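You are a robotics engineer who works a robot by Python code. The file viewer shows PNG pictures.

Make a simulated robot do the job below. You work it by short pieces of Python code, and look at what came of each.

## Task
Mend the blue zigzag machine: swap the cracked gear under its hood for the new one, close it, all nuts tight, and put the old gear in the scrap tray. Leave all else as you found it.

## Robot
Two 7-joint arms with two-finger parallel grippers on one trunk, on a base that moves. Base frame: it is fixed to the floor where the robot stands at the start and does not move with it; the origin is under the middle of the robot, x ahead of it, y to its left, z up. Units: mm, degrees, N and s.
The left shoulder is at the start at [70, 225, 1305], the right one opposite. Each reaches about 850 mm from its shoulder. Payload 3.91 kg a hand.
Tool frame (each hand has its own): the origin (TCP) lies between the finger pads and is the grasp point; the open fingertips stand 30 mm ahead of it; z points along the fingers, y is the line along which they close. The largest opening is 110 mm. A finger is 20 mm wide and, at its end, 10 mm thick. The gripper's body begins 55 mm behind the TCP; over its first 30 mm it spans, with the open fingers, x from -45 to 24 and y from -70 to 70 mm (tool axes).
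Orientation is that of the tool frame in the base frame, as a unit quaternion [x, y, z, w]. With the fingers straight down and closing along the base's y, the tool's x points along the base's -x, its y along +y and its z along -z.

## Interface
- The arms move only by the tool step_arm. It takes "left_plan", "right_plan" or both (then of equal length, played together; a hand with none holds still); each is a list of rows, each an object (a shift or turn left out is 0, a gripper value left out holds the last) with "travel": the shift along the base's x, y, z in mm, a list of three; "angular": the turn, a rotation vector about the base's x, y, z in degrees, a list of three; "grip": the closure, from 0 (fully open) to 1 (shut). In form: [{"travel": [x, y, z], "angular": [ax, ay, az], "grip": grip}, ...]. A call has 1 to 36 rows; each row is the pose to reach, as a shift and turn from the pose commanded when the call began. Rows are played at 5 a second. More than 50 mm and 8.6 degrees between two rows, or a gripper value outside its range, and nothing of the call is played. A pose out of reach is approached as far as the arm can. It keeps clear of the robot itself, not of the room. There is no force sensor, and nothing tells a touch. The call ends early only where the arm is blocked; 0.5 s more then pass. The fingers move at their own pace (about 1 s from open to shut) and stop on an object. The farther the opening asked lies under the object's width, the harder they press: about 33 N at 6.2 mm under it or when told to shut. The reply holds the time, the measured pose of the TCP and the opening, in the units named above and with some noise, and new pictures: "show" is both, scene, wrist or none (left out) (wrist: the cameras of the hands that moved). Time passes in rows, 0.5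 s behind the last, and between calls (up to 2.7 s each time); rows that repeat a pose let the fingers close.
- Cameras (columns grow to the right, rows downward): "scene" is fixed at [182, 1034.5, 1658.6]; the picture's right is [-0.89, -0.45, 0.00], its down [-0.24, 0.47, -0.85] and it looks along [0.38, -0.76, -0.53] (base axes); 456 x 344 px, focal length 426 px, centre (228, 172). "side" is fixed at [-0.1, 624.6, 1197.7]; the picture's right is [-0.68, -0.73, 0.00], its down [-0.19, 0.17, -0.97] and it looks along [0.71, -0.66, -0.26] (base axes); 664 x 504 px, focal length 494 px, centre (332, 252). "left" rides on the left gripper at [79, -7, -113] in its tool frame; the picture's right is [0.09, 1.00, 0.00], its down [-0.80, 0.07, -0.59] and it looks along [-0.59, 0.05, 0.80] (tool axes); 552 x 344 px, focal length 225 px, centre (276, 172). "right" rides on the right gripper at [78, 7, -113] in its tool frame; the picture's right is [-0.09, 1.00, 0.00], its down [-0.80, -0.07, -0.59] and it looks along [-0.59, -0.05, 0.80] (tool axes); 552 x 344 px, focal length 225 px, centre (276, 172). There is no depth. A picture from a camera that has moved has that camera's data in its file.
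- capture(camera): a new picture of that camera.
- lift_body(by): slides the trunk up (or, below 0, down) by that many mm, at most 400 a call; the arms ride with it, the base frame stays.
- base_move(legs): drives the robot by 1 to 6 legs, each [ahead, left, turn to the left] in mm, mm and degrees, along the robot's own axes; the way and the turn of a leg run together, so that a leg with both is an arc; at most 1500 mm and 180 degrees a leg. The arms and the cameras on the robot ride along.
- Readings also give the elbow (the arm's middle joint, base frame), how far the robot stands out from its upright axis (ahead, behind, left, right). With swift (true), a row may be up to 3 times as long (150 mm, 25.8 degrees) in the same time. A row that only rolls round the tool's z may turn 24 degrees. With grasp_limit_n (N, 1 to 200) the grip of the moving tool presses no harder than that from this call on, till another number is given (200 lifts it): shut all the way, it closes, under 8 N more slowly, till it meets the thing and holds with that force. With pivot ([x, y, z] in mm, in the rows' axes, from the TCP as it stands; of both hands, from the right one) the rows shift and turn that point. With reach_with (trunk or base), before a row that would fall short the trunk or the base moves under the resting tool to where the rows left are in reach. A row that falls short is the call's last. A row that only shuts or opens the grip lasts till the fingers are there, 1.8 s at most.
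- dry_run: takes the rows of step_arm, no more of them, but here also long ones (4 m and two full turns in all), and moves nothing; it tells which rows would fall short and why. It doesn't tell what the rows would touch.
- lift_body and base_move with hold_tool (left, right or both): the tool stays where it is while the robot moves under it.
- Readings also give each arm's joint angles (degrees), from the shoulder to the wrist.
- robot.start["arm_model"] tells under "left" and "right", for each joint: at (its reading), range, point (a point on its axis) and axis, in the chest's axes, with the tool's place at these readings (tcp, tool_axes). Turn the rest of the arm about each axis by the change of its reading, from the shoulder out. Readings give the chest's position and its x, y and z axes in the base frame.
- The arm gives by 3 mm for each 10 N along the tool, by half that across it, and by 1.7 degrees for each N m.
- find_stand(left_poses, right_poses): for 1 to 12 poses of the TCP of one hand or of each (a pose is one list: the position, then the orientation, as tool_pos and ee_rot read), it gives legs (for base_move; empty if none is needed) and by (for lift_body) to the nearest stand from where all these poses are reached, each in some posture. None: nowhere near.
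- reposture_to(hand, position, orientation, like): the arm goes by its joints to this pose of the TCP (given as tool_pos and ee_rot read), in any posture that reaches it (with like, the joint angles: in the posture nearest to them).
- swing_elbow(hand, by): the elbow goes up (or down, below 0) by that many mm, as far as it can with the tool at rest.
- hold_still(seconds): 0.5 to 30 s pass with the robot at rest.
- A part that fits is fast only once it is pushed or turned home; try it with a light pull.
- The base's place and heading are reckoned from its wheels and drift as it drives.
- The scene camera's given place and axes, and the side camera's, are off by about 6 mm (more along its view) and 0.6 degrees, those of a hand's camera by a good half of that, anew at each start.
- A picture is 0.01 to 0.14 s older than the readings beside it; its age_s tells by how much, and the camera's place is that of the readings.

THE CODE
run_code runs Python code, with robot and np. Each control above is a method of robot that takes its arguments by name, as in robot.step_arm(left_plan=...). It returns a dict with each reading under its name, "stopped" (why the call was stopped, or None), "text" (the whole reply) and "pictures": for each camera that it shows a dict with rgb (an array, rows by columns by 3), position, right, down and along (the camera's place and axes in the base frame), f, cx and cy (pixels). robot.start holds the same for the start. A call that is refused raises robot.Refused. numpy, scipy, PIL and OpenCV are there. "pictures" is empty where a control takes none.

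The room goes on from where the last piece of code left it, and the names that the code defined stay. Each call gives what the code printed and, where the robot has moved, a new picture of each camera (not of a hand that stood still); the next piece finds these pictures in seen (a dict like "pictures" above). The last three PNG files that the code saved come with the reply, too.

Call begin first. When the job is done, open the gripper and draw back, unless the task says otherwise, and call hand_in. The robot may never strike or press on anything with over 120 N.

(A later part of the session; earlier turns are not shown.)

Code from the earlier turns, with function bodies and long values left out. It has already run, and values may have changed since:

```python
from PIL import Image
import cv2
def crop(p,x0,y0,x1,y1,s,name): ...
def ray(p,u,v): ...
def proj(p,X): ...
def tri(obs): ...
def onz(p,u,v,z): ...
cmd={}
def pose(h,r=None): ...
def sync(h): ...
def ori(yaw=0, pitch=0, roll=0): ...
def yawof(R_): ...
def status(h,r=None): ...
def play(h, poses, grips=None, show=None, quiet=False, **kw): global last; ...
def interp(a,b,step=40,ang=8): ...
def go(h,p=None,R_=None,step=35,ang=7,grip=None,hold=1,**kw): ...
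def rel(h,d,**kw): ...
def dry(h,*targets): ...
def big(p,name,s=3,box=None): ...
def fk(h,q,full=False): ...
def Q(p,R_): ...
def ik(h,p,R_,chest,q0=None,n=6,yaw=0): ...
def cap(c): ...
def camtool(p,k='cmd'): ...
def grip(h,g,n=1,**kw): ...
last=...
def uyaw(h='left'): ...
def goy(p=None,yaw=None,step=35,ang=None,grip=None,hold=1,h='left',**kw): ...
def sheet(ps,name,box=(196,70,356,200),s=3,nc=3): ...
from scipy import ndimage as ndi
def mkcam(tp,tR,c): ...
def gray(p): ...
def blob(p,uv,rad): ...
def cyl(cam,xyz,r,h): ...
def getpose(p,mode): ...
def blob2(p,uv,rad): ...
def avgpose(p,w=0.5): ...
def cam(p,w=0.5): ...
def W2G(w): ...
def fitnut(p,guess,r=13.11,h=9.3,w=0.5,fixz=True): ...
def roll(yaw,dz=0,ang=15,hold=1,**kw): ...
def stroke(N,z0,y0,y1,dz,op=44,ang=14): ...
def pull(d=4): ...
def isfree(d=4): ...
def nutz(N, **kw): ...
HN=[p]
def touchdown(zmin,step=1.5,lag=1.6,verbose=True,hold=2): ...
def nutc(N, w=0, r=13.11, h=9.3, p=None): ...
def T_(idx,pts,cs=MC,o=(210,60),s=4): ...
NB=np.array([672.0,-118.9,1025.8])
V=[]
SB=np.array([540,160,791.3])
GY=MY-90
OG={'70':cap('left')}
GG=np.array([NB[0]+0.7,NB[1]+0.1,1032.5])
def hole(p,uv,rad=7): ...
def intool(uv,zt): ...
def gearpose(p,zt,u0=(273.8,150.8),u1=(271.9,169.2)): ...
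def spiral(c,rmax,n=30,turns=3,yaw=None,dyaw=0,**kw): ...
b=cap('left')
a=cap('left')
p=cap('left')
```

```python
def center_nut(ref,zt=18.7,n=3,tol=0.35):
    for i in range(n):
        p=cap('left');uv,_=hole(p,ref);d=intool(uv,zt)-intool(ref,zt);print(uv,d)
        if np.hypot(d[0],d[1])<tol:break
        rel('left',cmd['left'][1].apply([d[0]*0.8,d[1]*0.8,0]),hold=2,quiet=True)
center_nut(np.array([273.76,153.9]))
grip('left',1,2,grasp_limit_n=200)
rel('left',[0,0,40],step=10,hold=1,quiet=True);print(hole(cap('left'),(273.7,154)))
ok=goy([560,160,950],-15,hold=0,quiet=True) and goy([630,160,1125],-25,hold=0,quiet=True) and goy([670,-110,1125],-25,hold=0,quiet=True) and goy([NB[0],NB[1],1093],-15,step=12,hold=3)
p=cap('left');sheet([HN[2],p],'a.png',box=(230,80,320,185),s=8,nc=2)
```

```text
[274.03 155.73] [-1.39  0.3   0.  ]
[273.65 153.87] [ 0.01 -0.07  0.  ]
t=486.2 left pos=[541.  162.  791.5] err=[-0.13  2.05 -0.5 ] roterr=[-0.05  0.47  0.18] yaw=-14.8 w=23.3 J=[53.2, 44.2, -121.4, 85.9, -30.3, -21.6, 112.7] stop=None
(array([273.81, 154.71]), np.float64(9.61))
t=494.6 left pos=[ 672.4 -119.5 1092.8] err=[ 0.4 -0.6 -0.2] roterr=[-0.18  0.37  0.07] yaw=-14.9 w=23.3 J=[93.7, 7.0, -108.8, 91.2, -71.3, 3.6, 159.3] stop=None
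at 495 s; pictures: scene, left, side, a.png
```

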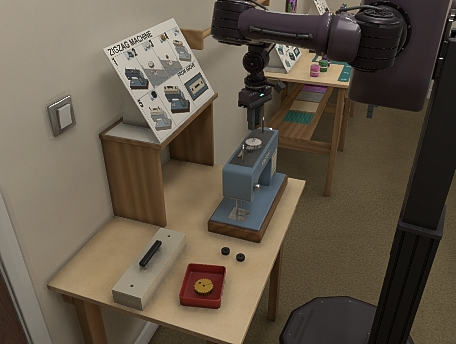

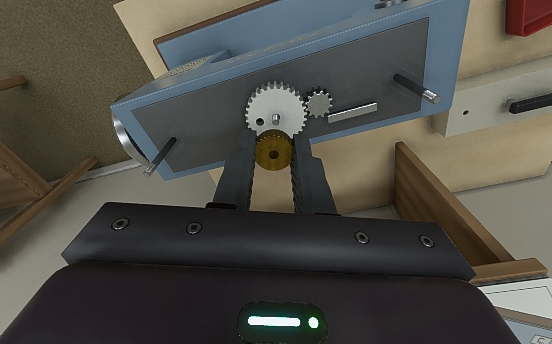

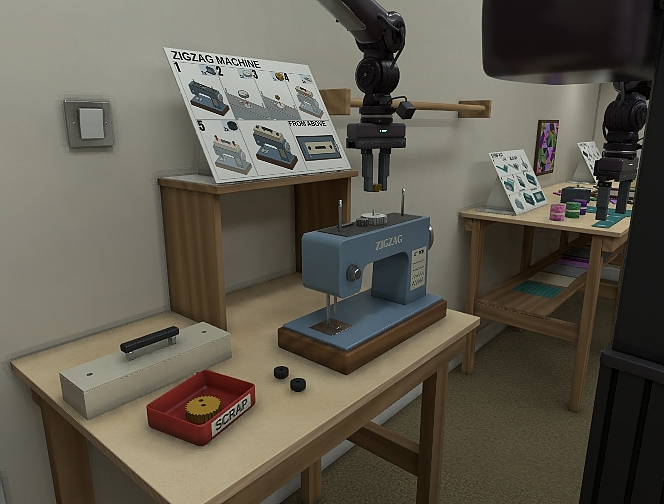

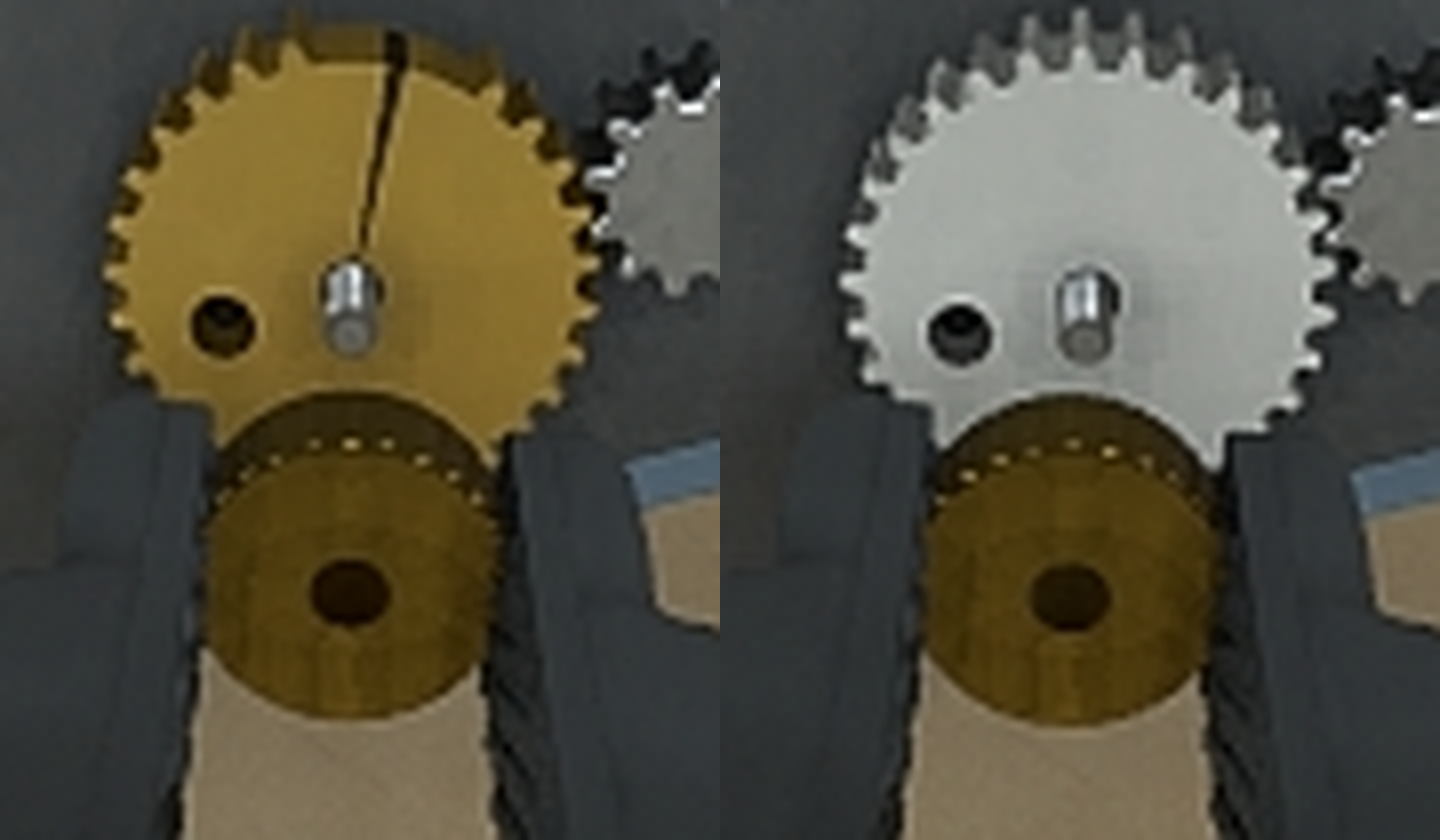

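```python
def tip_off(p,uv,ztip,nut_uv,zt=18.7):
    tp,tR=avgpose(p,0.3);a=intool(uv,tp[2]-ztip);b=intool(nut_uv,zt);return tR.apply(np.r_[(a-b)[:2],0])
print('ref',tip_off(HN[2],(273.75,121.5),1023.5,(273.76,154.21)),'now',tip_off(p,(275.75,122.5),1023.5,(273.81,154.71)))
NBc=NB+[0.4,0.5,0]
goy([NBc[0],NBc[1],1060],-15,step=8,hold=2)
a=cap('left')
lg=touchdown(1043,step=1.5)
p=cap('left');sheet([V[3],a,p],'a.png',box=(225,85,345,185),s=4,nc=3)
```

```text
ref [-0.75 -0.16  0.  ] now [ 0.1   1.36 -0.  ]
t=496.7 left pos=[ 674.2 -117.2 1060.2] err=[1.8 1.2 0.2] roterr=[-0.18  0.37  0.07] yaw=-14.9 w=23.3 J=[90.1, 6.2, -111.1, 88.3, -68.7, 1.0, 157.4] stop=None
[(np.float64(1058.5), np.float64(1057.6)), (np.float64(1057.0), np.float64(1057.1)), (np.float64(1055.5), np.float64(1056.4)), (np.float64(1054.0), np.float64(1053.5)), (np.float64(1052.5), np.float64(1052.8)), (np.float64(1051.0), np.float64(1051.5)), (np.float64(1049.5), np.float64(1050.0)), (np.float64(1048.0), np.float64(1048.6)), (np.float64(1046.5), np.float64(1048.6))]
at 503 s; pictures: scene, left, side, a.png
```

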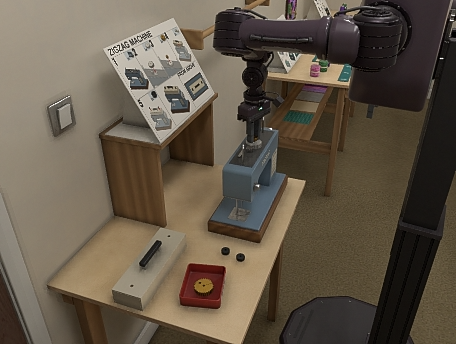

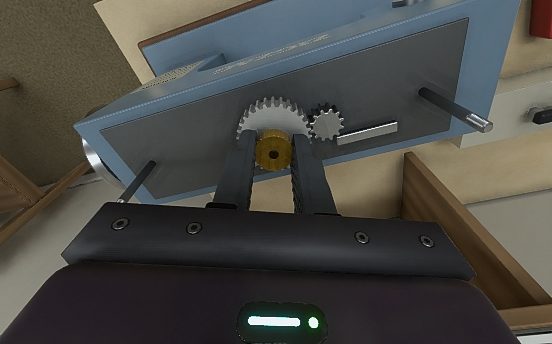

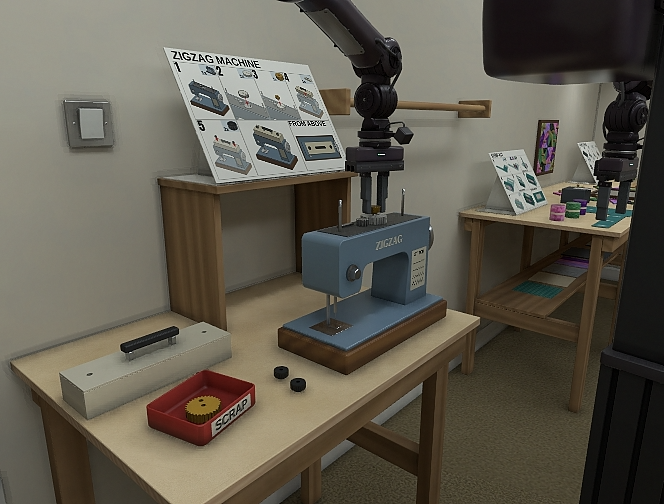

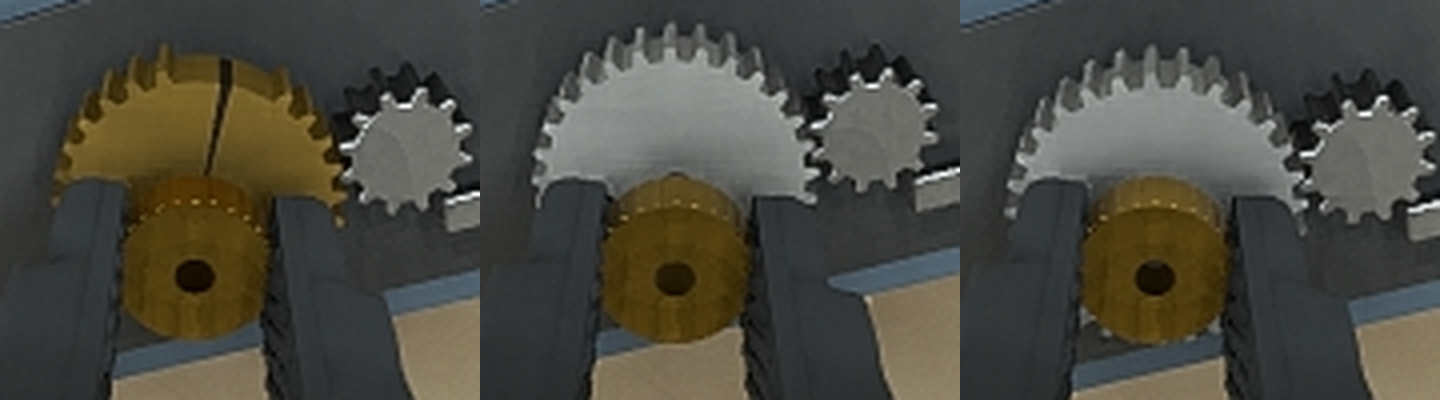

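```python
goy([NB[0]+0.1,NB[1]+0.1,1046.7],-15,hold=0,quiet=True)
V2=[]
for y in(-95,-175,-255,-335):
    roll(y,-0.22,ang=10);V2.append(cap('left'))
rel('left',[0,0,2],step=2,hold=2);print('free?',isfree())
rel('left',[0,0,-4],step=2)
sheet(V2,'a.png',box=(235,102,312,192),s=5,nc=4)
```

```text
t=505.4 left pos=[ 674.3 -118.9 1048.4] err=[ 2.2  -0.1   1.92] roterr=[ 0.17  0.15 -0.27] yaw=-95.3 w=23.3 J=[99.2, -0.2, -125.7, 89.4, -54.5, 9.7, 84.6] stop=None
t=507.4 left pos=[ 674.1 -118.8 1048.2] err=[2.   0.   1.94] roterr=[ 0.12 -0.22 -0.19] yaw=-175.2 w=23.3 J=[103.1, -2.1, -129.3, 91.3, -50.1, 11.9, 8.1] stop=None
t=509.4 left pos=[ 672.  -119.  1047.7] err=[-0.1  -0.2   1.66] roterr=[-0.07 -0.09 -0.05] yaw=105.0 w=23.3 J=[102.3, -2.1, -129.4, 90.9, -49.8, 11.3, -72.0] stop=None
t=511.4 left pos=[ 672.1 -119.  1047.5] err=[ 0.   -0.2   1.68] roterr=[-0.22 -0.05  0.18] yaw=25.2 w=23.3 J=[104.9, -3.5, -132.4, 91.8, -46.0, 13.5, -149.6] stop=None
t=512.0 left pos=[ 672.1 -118.9 1047.5] err=[ 0.   -0.1  -0.32] roterr=[-0.22 -0.05  0.18] yaw=25.2 w=23.3 J=[105.0, -3.5, -132.3, 92.1, -46.0, 13.3, -149.5] stop=None
pull 1047.5 1047.5
free? False
t=513.8 left pos=[ 672.1 -118.9 1047.5] err=[ 0.   -0.1  -0.32] roterr=[-0.25  0.06  0.18] yaw=25.2 w=23.3 J=[104.9, -3.5, -132.4, 91.9, -45.9, 13.4, -149.6] stop=None
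at 514 s; pictures: scene, left, side, a.png
```

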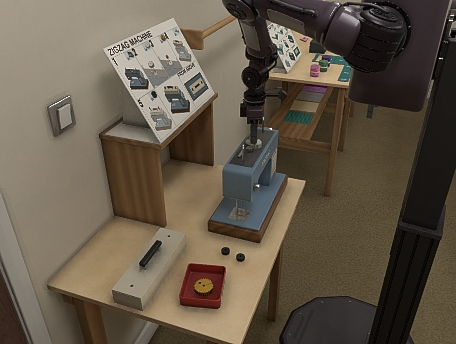

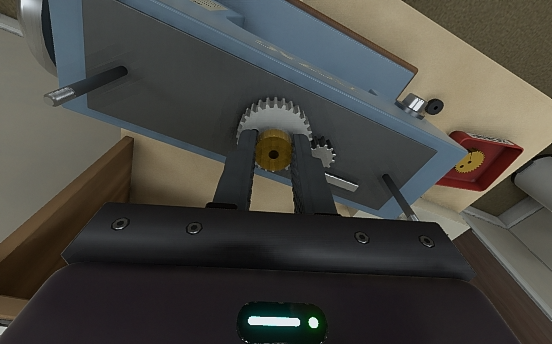

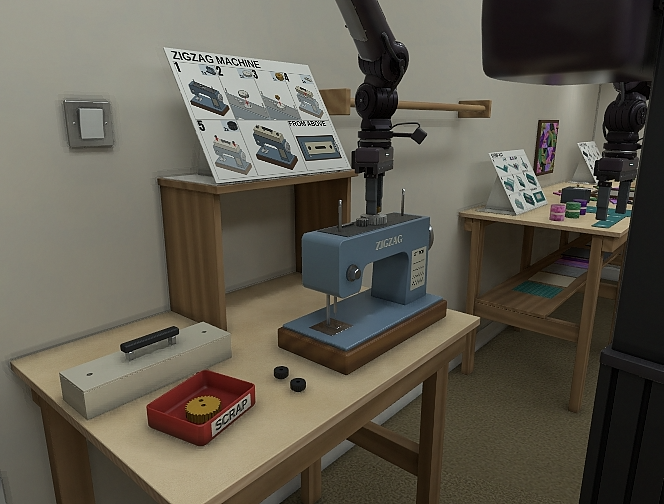

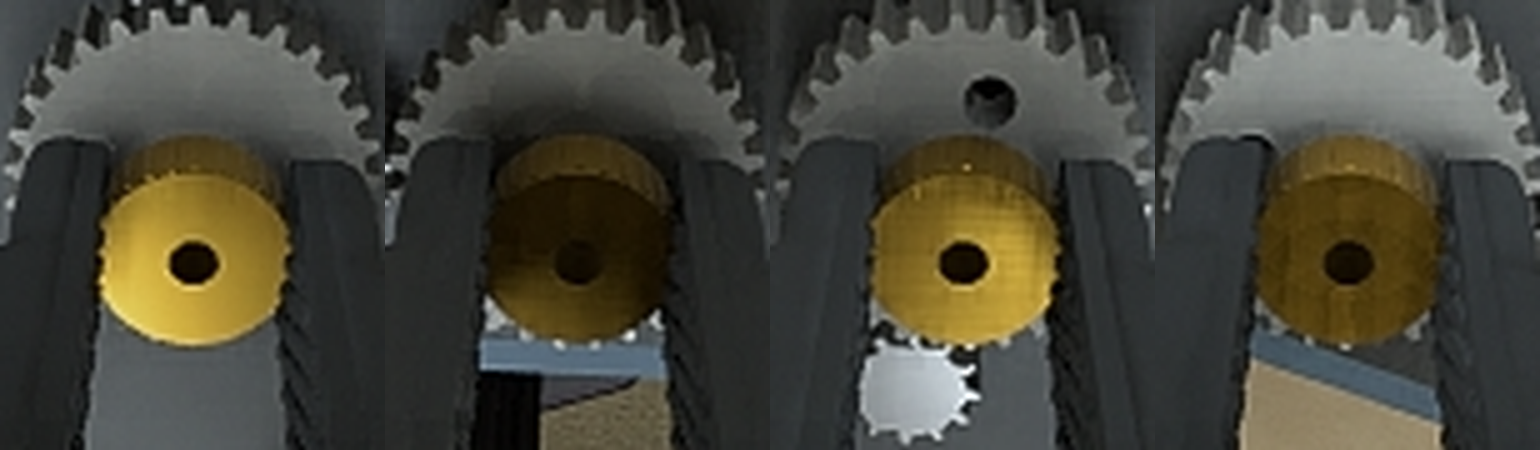

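```python
def yerr():
    return (pose('left')[1]*cmd['left'][1].inv()).as_rotvec(degrees=True)[2]
def cw(N,z0,y0=-15,y1=-335,parts=2,ang=12,op=48):
    grip('left',W2G(op),1,quiet=True)
    goy([N[0],N[1],z0],None,hold=0,quiet=True)
    if not goy(None,y0,hold=1,ang=22,quiet=True):return False
    grip('left',1,2,quiet=True);log=[(y0,float(pose('left')[0][2]),round(float(yerr()),2))]
    for k in range(1,parts+1):
        y=y0+(y1-y0)*k/parts
        ok=roll(y,(y1-y0)/parts/360,ang=ang,hold=1,quiet=True);log.append((y,float(pose('left')[0][2]),round(float(yerr()),2)))
        if not ok or abs(yerr())>0.9:print(log,'resistance');return False
    print(log,last['left_width']);return True
for z in(1047.4,1046.5,1045.6):
    if not cw(NB,z):break
else:
    V2=[]
    grip('left',W2G(48),1,quiet=True);goy([NB[0],NB[1],1044.8],None,hold=0,quiet=True);goy(None,-15,hold=1,ang=22,quiet=True);grip('left',1,2);V2.append(cap('left'))
    for y in range(-45,-260,-30):
        ok=roll(y,-0.08,ang=5,hold=2);V2.append(cap('left'))
        if not ok or abs(yerr())>0.8:break
    sheet(V2,'a.png',box=(243,120,303,180),s=6,nc=5)
```

```text
[(-15, 1047.0, 0.07), (-175.0, 1047.3, -0.07), (-335.0, 1046.9, -0.04)] 23.3
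[(-15, 1047.7, 0.07), (-175.0, 1047.3, -0.07), (-335.0, 1046.8, -0.18)] 23.2
[(-15, 1046.2, 0.05), (-175.0, 1044.0, 0.04), (-335.0, 1043.6, -0.18)] 23.1
t=557.4 left pos=[ 672.7 -118.9 1045.5] err=[0.7 0.  0.7] roterr=[ 0.04  0.34 -0.06] yaw=-15.1 w=23.1 J=[82.7, 7.5, -103.9, 85.6, -74.7, -6.0, 153.3] stop=None
t=559.2 left pos=[ 672.6 -118.8 1045.4] err=[0.6  0.1  0.68] roterr=[0.09 0.21 0.33] yaw=-44.7 w=23.1 J=[87.9, 6.5, -108.7, 87.6, -71.0, -1.3, 126.7] stop=None
t=560.9 left pos=[ 672.7 -118.8 1045.4] err=[0.7  0.1  0.76] roterr=[0.14 0.18 0.21] yaw=-74.8 w=23.1 J=[90.8, 5.6, -112.4, 88.3, -67.8, 1.4, 98.2] stop=None
t=562.6 left pos=[ 672.7 -118.8 1045.3] err=[0.7  0.1  0.74] roterr=[0.25 0.05 0.05] yaw=-105.0 w=23.1 J=[93.8, 4.1, -116.1, 89.1, -64.3, 4.0, 70.3] stop=None
t=564.3 left pos=[ 672.7 -118.9 1045.2] err=[0.7  0.   0.72] roterr=[ 0.15 -0.06 -0.08] yaw=-135.1 w=23.1 J=[98.8, 1.6, -122.2, 90.4, -58.0, 8.4, 43.9] stop=None
t=566.0 left pos=[ 672.7 -118.9 1045.1] err=[0.7 0.  0.7] roterr=[ 0.14 -0.21  0.17] yaw=-164.8 w=23.1 J=[102.0, -0.9, -127.4, 91.2, -52.3, 11.0, 17.2] stop=None
t=567.7 left pos=[ 672.7 -118.9 1045.1] err=[0.7  0.   0.78] roterr=[0.   0.   0.41] yaw=165.4 w=23.1 J=[105.4, -2.7, -130.5, 92.4, -48.3, 13.5, -9.9] stop=None
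t=569.6 left pos=[ 672.7 -118.9 1045.1] err=[0.7  0.   0.86] roterr=[-0.09 -0.21  0.59] yaw=135.6 w=23.1 J=[105.2, -2.5, -130.2, 92.4, -48.5, 13.3, -39.7] stop=None
t=571.3 left pos=[ 672.7 -119.  1045. ] err=[ 0.7  -0.1   0.84] roterr=[-0.14 -0.18  0.37] yaw=105.4 w=23.1 J=[104.6, -2.3, -130.0, 92.0, -48.9, 13.0, -70.4] stop=None
at 571 s; pictures: scene, left, side, a.png
```

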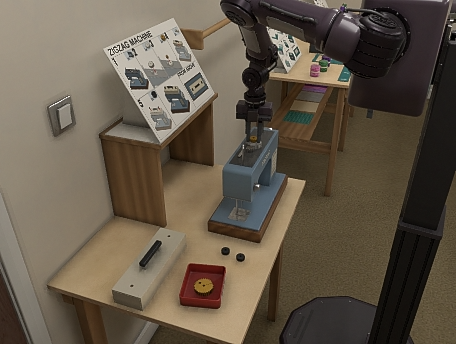

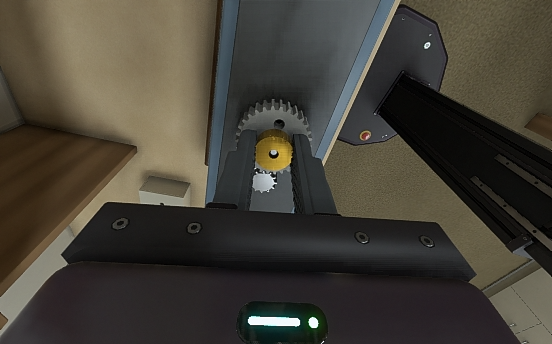

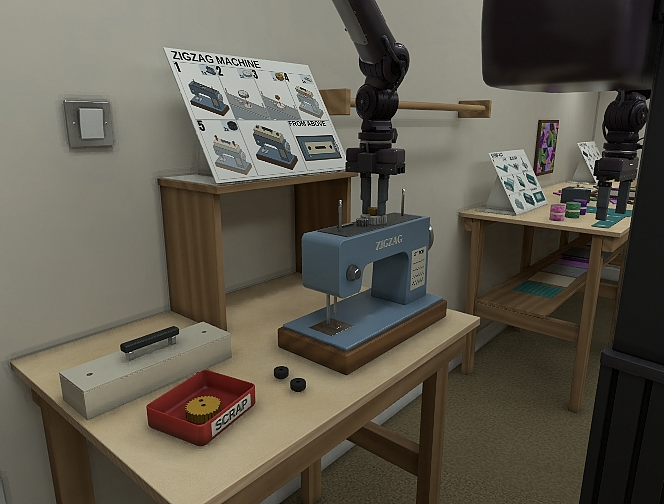

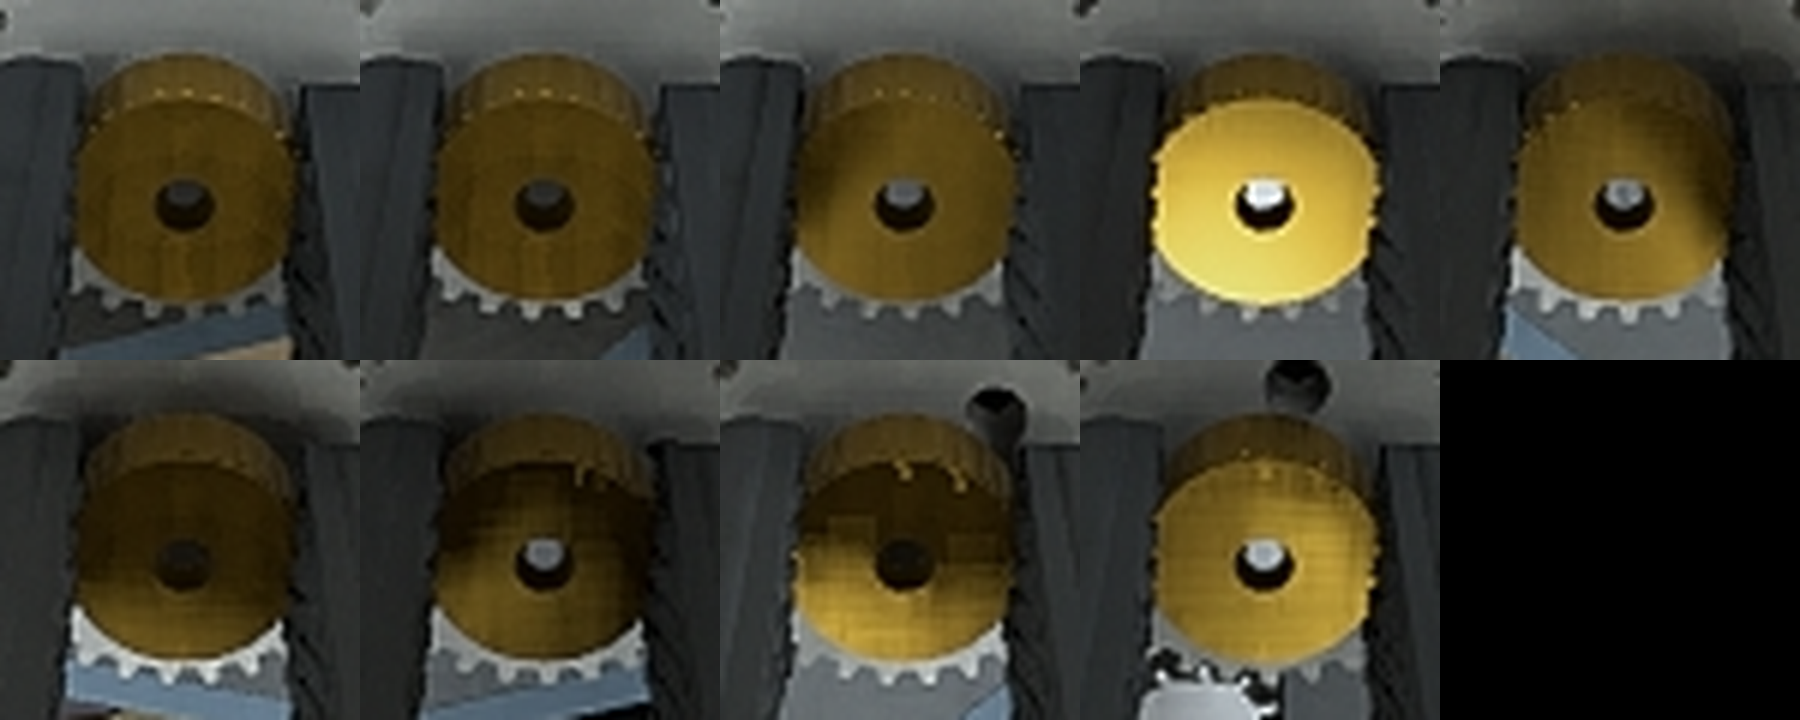

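```python
def enh(ps,name,box=(251,126,296,152),s=12,nc=3):
    w=(box[2]-box[0])*s;hh=(box[3]-box[1])*s;nr=(len(ps)+nc-1)//nc
    im=Image.new('L',(w*nc,hh*nr))
    for i,p in enumerate(ps):
        g=gray(p)[box[1]:box[3],box[0]:box[2]];g=cv2.resize(g,None,fx=s,fy=s,interpolation=cv2.INTER_CUBIC)
        hp=g-ndi.gaussian_filter(g,(s*0.3,s*2.0));g=np.clip(128+hp*12,0,255)
        im.paste(Image.fromarray(g.astype(np.uint8)),((i%nc)*w,(i//nc)*hh))
    im.save(name)
V3=[cap('left')];y=-255
for k in range(8):
    y-=4;roll(y,0,ang=2,hold=2);V3.append(cap('left'))
enh(V3,'a.png');sheet(V3,'b.png',box=(251,126,296,176),s=7,nc=5)
```

```text
t=572.2 left pos=[ 672.6 -119.  1045. ] err=[ 0.6  -0.1   0.84] roterr=[ 0.02 -0.16  0.45] yaw=101.4 w=23.1 J=[105.1, -2.7, -130.6, 92.1, -48.1, 13.4, -73.9] stop=None
t=573.1 left pos=[ 672.6 -119.  1045. ] err=[ 0.6  -0.1   0.84] roterr=[-0.08 -0.09  0.7 ] yaw=97.7 w=23.1 J=[105.6, -3.1, -131.2, 92.2, -47.3, 13.8, -77.2] stop=None
t=574.0 left pos=[ 672.6 -119.  1045. ] err=[ 0.6  -0.1   0.84] roterr=[-0.08 -0.08  0.56] yaw=93.6 w=23.1 J=[104.3, -2.1, -129.7, 92.0, -49.2, 12.8, -82.4] stop=None
t=574.9 left pos=[ 672.6 -119.  1045. ] err=[ 0.6  -0.1   0.84] roterr=[ 0.   -0.    0.68] yaw=89.7 w=23.1 J=[104.8, -2.6, -130.4, 92.0, -48.4, 13.2, -86.0] stop=None
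t=575.8 left pos=[ 672.6 -119.  1045. ] err=[ 0.6  -0.1   0.84] roterr=[-0.09 -0.24  0.87] yaw=85.9 w=23.1 J=[105.3, -3.0, -130.9, 92.2, -47.7, 13.5, -89.2] stop=None
t=576.7 left pos=[ 672.6 -119.  1045. ] err=[ 0.6  -0.1   0.84] roterr=[-0.01 -0.16  0.4 ] yaw=81.4 w=23.1 J=[105.8, -3.4, -131.7, 92.3, -46.8, 14.0, -93.0] stop=None
t=577.6 left pos=[ 672.6 -119.1 1045. ] err=[ 0.6  -0.2   0.84] roterr=[-0.02 -0.16  0.57] yaw=77.6 w=23.1 J=[104.4, -2.2, -129.7, 91.9, -49.3, 12.9, -98.4] stop=None
t=578.5 left pos=[ 673.5 -118.2 1045. ] err=[1.5  0.7  0.84] roterr=[-0.02 -0.16  0.49] yaw=73.5 w=23.1 J=[104.9, -2.7, -130.3, 92.1, -48.5, 13.3, -101.9] stop=None
at 579 s; pictures: scene, left, side, a.png, b.png
```

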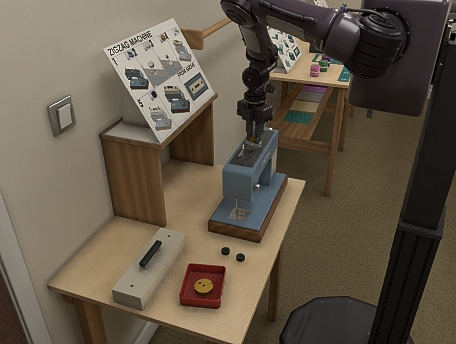

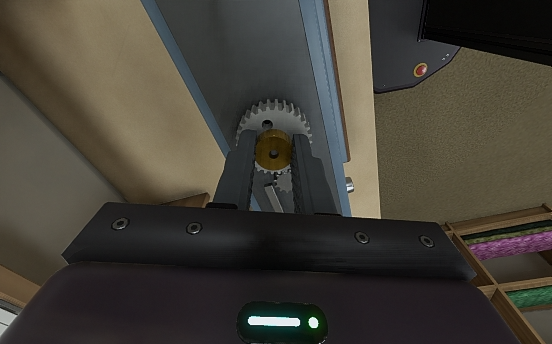

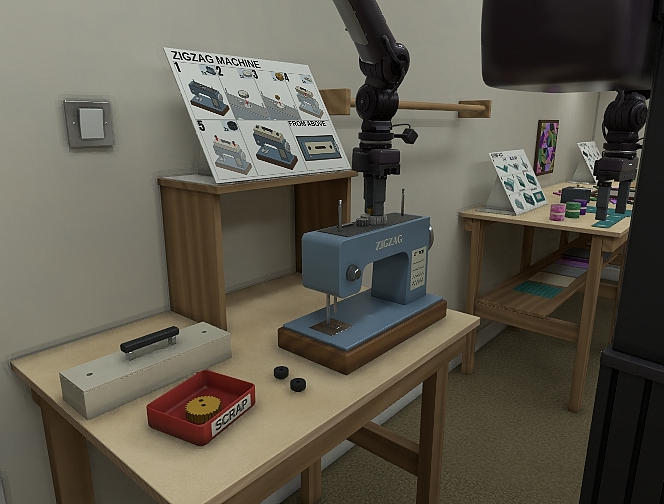

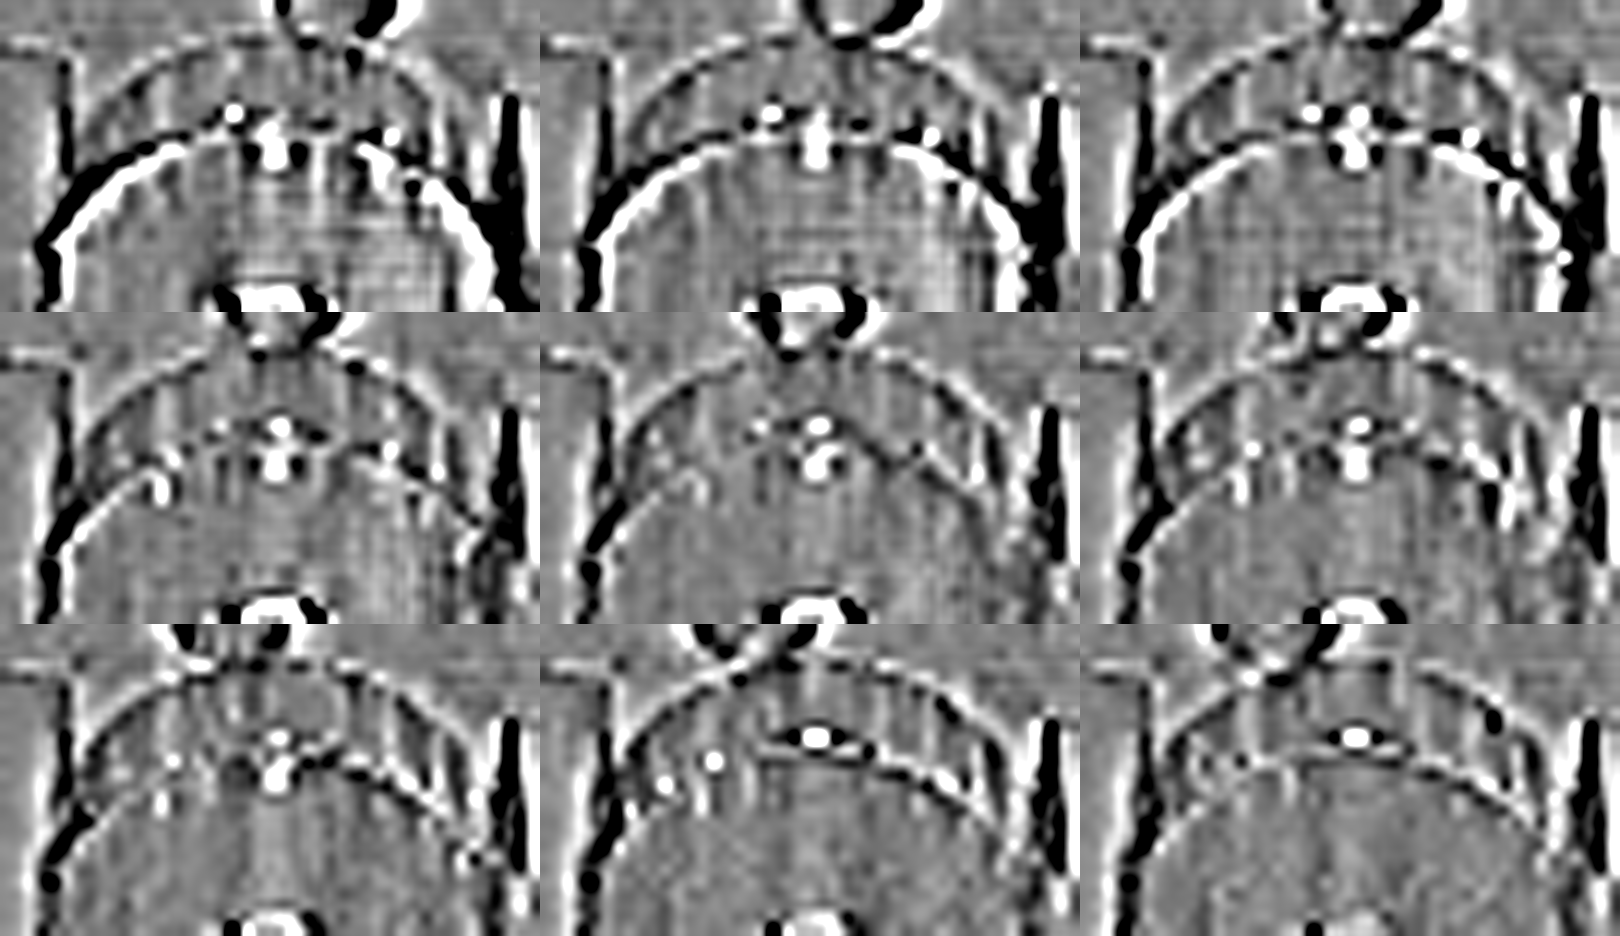

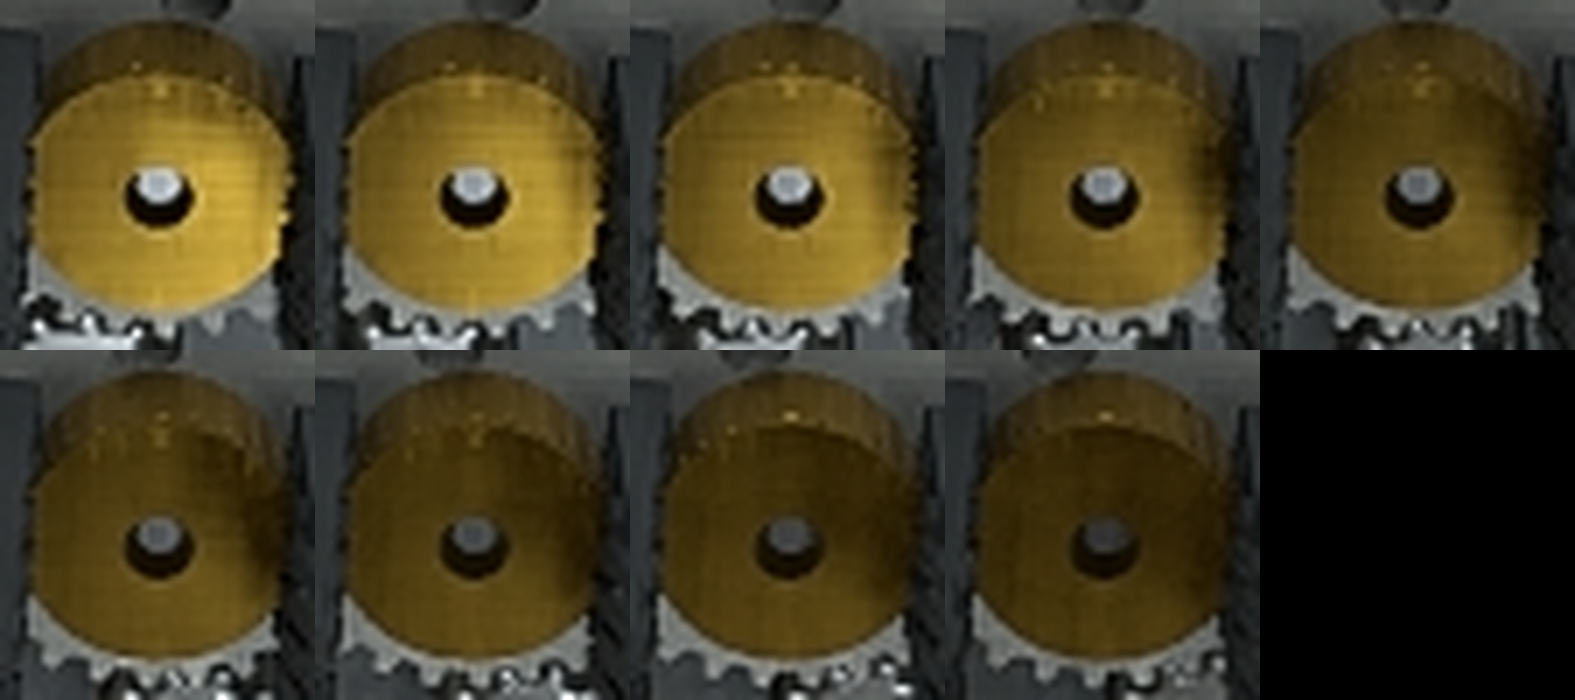

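```python
V3=[cap('left')]
for k in range(8):
    y-=6;ok=roll(y,0,ang=3,hold=2);V3.append(cap('left'))
    if not ok or abs(yerr())>2.5:break
enh(V3,'a.png');sheet(V3,'b.png',box=(251,126,296,176),s=7,nc=5)
```

```text
t=579.4 left pos=[ 673.4 -118.2 1045. ] err=[1.4  0.7  0.84] roterr=[ 0.   -0.    0.57] yaw=67.6 w=23.1 J=[105.7, -3.1, -131.2, 92.5, -47.3, 13.7, -106.9] stop=None
t=580.3 left pos=[ 673.4 -118.2 1045. ] err=[1.4  0.7  0.84] roterr=[-0.1  -0.06  0.75] yaw=61.8 w=23.1 J=[105.3, -3.0, -131.0, 92.2, -47.7, 13.7, -113.2] stop=None
t=581.2 left pos=[ 673.4 -118.2 1045. ] err=[1.4  0.7  0.84] roterr=[ 0.   -0.    0.69] yaw=55.7 w=23.1 J=[105.0, -2.9, -130.7, 91.9, -48.1, 13.6, -119.6] stop=None
t=582.1 left pos=[ 673.4 -118.1 1045. ] err=[1.4  0.8  0.84] roterr=[-0.05  0.1   0.8 ] yaw=49.8 w=23.3 J=[105.7, -3.4, -131.7, 92.1, -46.7, 14.2, -124.9] stop=None
t=583.0 left pos=[ 673.5 -118.1 1045. ] err=[1.5  0.8  0.84] roterr=[-0.08  0.21  0.94] yaw=43.9 w=23.3 J=[104.7, -2.3, -130.1, 92.0, -48.7, 13.5, -131.9] stop=None
t=584.0 left pos=[ 673.4 -118.1 1045. ] err=[1.4  0.8  0.84] roterr=[-0.22 -0.07  0.56] yaw=37.6 w=23.3 J=[105.6, -3.0, -131.1, 92.4, -47.4, 13.8, -137.3] stop=None
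t=585.0 left pos=[ 673.4 -118.  1044.9] err=[1.4  0.9  0.74] roterr=[-0.25  0.05  0.8 ] yaw=31.8 w=23.3 J=[106.4, -3.5, -132.1, 92.6, -46.0, 14.5, -142.4] stop=None
t=585.9 left pos=[ 673.5 -118.  1044.9] err=[1.5  0.9  0.74] roterr=[-0.02  0.11  0.77] yaw=25.8 w=23.4 J=[107.1, -4.1, -133.2, 92.7, -44.7, 15.3, -147.7] stop=None
at 586 s; pictures: scene, left, side, a.png, b.png
```

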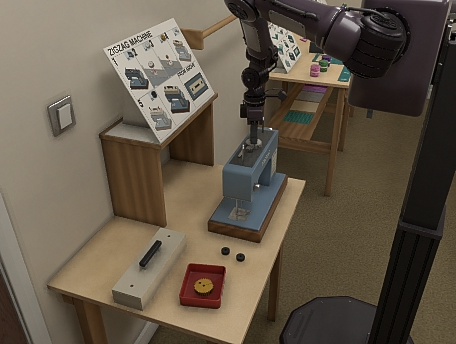

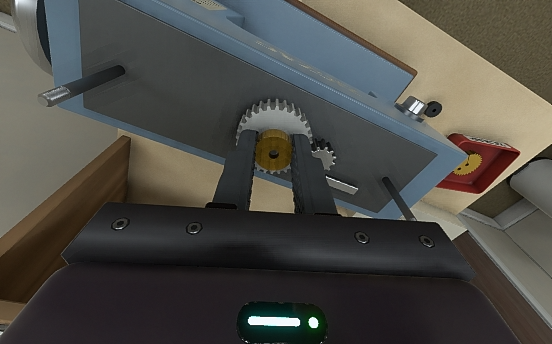

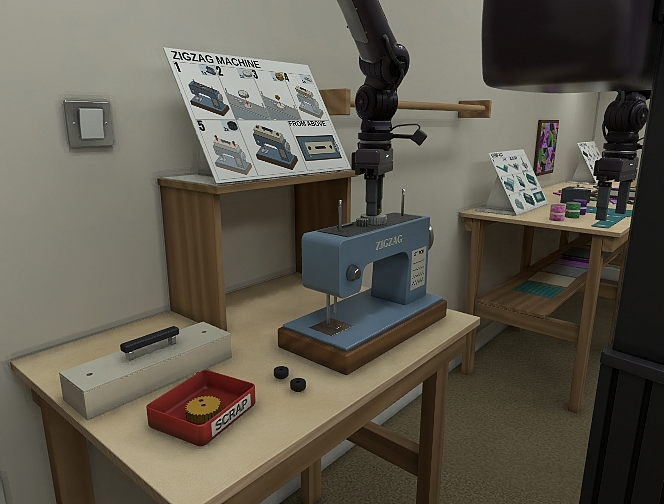

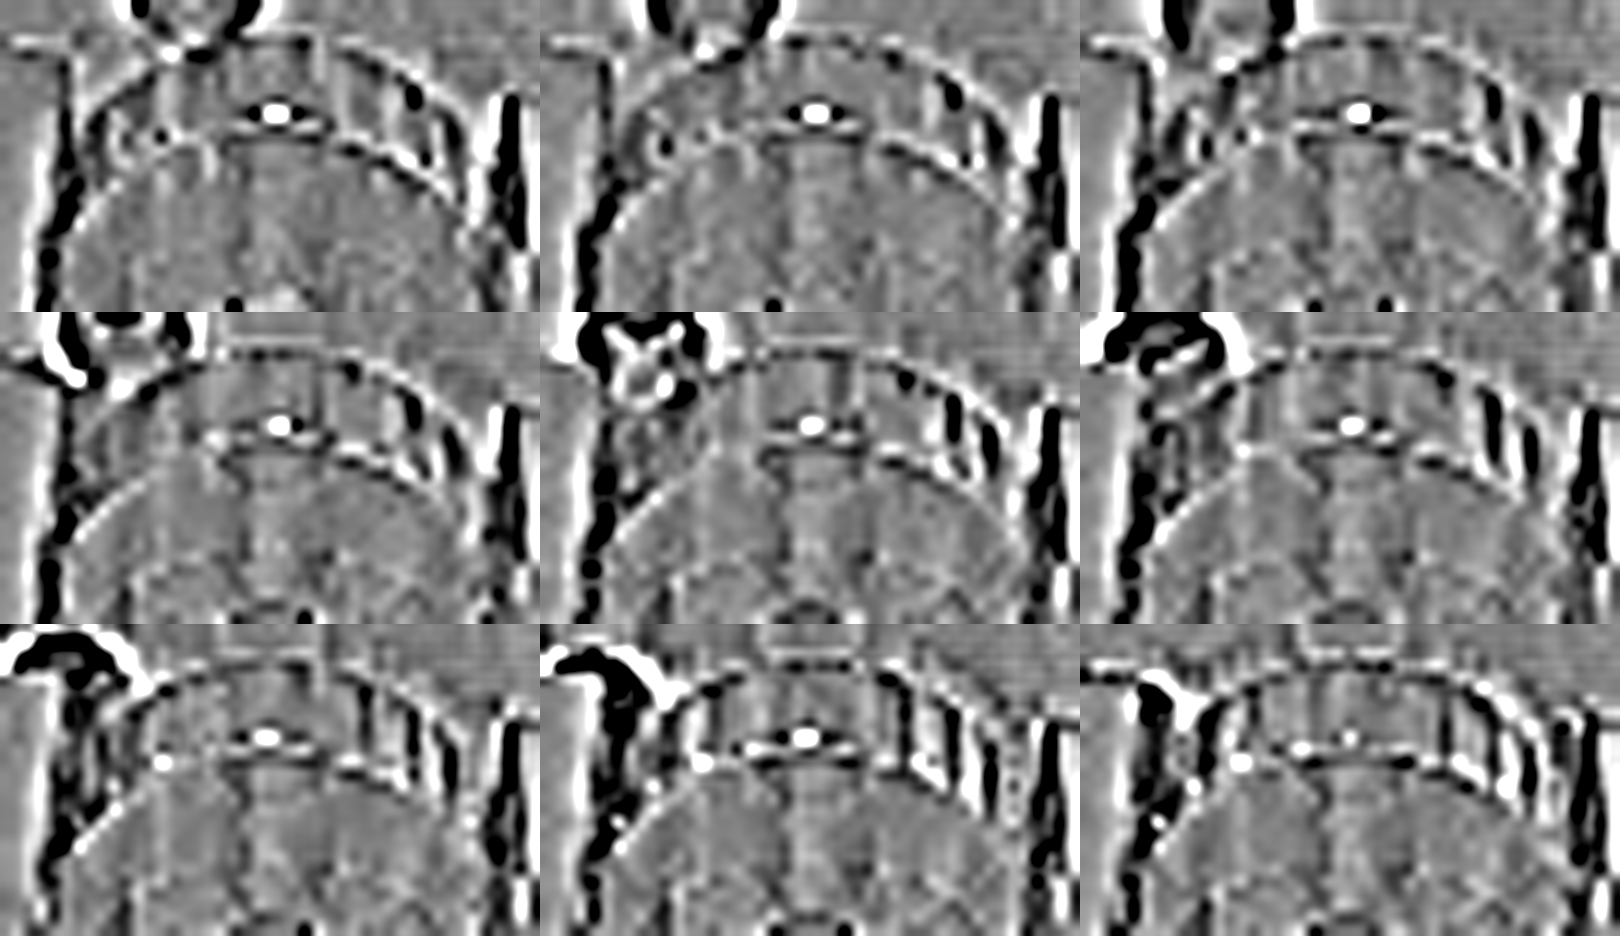

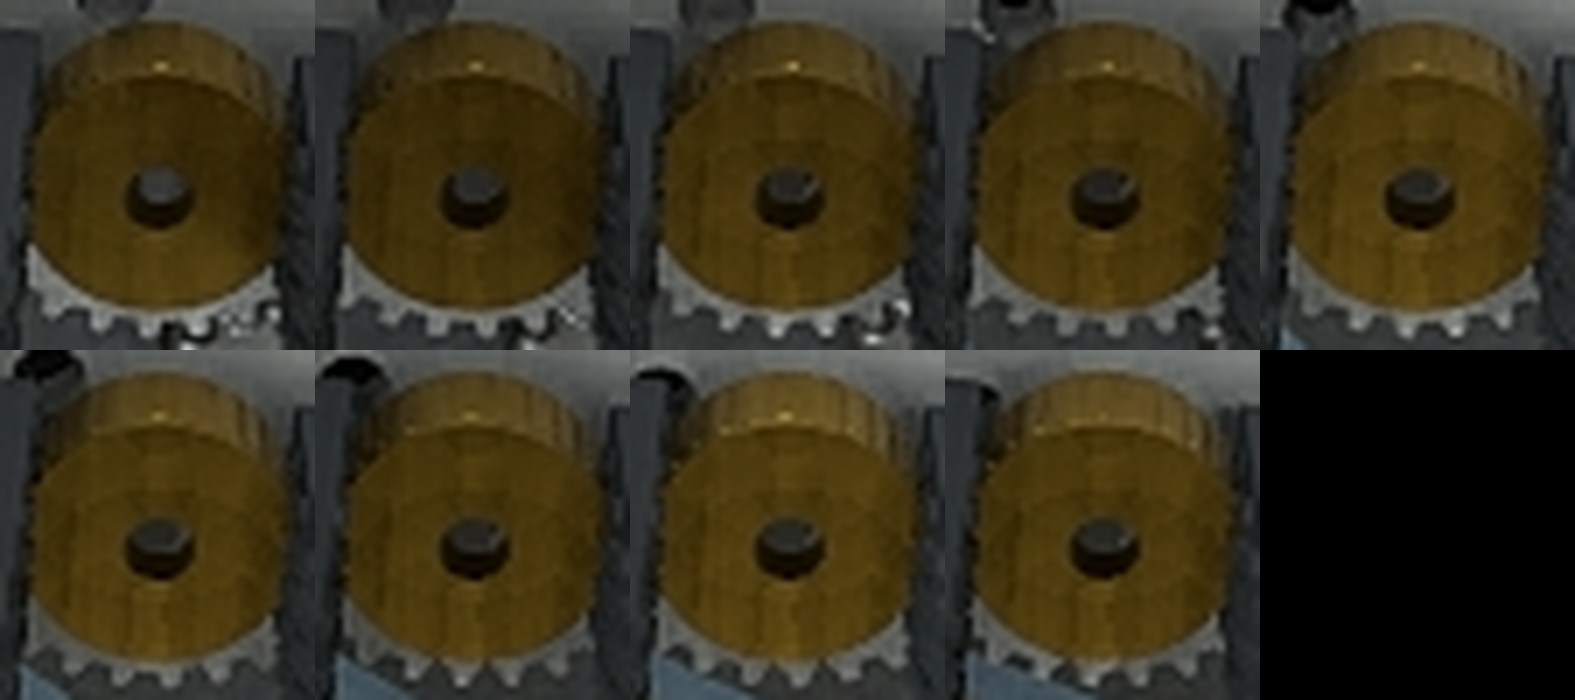

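```python
grip('left',W2G(48),1);a=cap('left')
goy([NB[0]+0.2,NB[1],1044.2],None,hold=0,quiet=True);goy(None,-15,hold=2,ang=22);grip('left',1,2)
V3=[cap('left')];y=-15
for k in range(8):
    y-=5;ok=roll(y,0,ang=2.5,hold=2);V3.append(cap('left'))
    if not ok or abs(yerr())>2.0:break
enh(V3,'a.png');sheet(V3,'b.png',box=(251,126,296,176),s=7,nc=5)
```

```text
t=586.9 left pos=[ 672.6 -118.4 1043.8] err=[ 0.6   0.5  -0.36] roterr=[0.04 0.36 0.07] yaw=25.1 w=48.4 J=[107.2, -4.3, -133.3, 92.6, -44.6, 15.4, -148.2] stop=None
t=590.7 left pos=[ 672.8 -118.1 1045.5] err=[0.6 0.8 1.3] roterr=[-0.07  0.36  0.05] yaw=-14.9 w=48.4 J=[81.4, 8.0, -101.8, 85.2, -76.2, -7.2, 152.4] stop=None
t=591.9 left pos=[ 672.7 -119.7 1044.2] err=[ 0.5 -0.8  0. ] roterr=[-0.2   0.26 -0.06] yaw=-15.1 w=23.2 J=[81.3, 8.2, -101.8, 85.4, -76.0, -7.2, 152.2] stop=None
t=592.8 left pos=[ 673.  -118.3 1044.7] err=[0.8 0.6 0.5] roterr=[-0.05  0.36  0.89] yaw=-19.1 w=23.3 J=[84.6, 7.3, -105.6, 86.2, -73.2, -4.0, 150.1] stop=None
t=594.1 left pos=[ 673.  -118.3 1044.7] err=[0.8 0.6 0.5] roterr=[-0.22  0.05  0.63] yaw=-24.4 w=23.4 J=[85.1, 7.4, -106.1, 86.8, -72.6, -3.9, 145.1] stop=None
t=595.0 left pos=[ 672.8 -118.2 1044.7] err=[0.6 0.7 0.5] roterr=[-0.05  0.25  0.93] yaw=-29.1 w=24.1 J=[85.5, 7.2, -106.7, 86.9, -72.3, -3.5, 140.9] stop=None
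t=596.1 left pos=[ 672.  -118.4 1045.6] err=[-0.2  0.5  1.4] roterr=[-0.04  0.25  0.81] yaw=-34.2 w=23.9 J=[86.0, 7.0, -107.3, 87.1, -71.9, -3.1, 136.0] stop=None
t=597.2 left pos=[ 671.9 -118.2 1045.6] err=[-0.3  0.7  1.4] roterr=[-0.14  0.29  0.59] yaw=-39.4 w=24.3 J=[86.4, 6.9, -107.9, 87.1, -71.3, -2.6, 131.0] stop=None
t=598.1 left pos=[ 672.5 -118.8 1045.7] err=[0.3 0.1 1.5] roterr=[0.09 0.21 0.33] yaw=-44.7 w=24.6 J=[86.9, 6.6, -108.5, 87.0, -71.0, -2.0, 126.2] stop=None
t=599.0 left pos=[ 672.2 -118.4 1045.7] err=[0.  0.5 1.5] roterr=[-0.1   0.05  0.46] yaw=-49.5 w=24.9 J=[88.5, 6.3, -110.1, 87.8, -69.6, -0.8, 122.3] stop=None
t=599.9 left pos=[ 673.4 -119.7 1044. ] err=[ 1.2 -0.8 -0.2] roterr=[0.15 0.05 0.64] yaw=-54.4 w=24.9 J=[89.0, 5.8, -110.7, 87.6, -69.3, -0.2, 117.8] stop=None
at 600 s; pictures: scene, left, side, a.png, b.png
```

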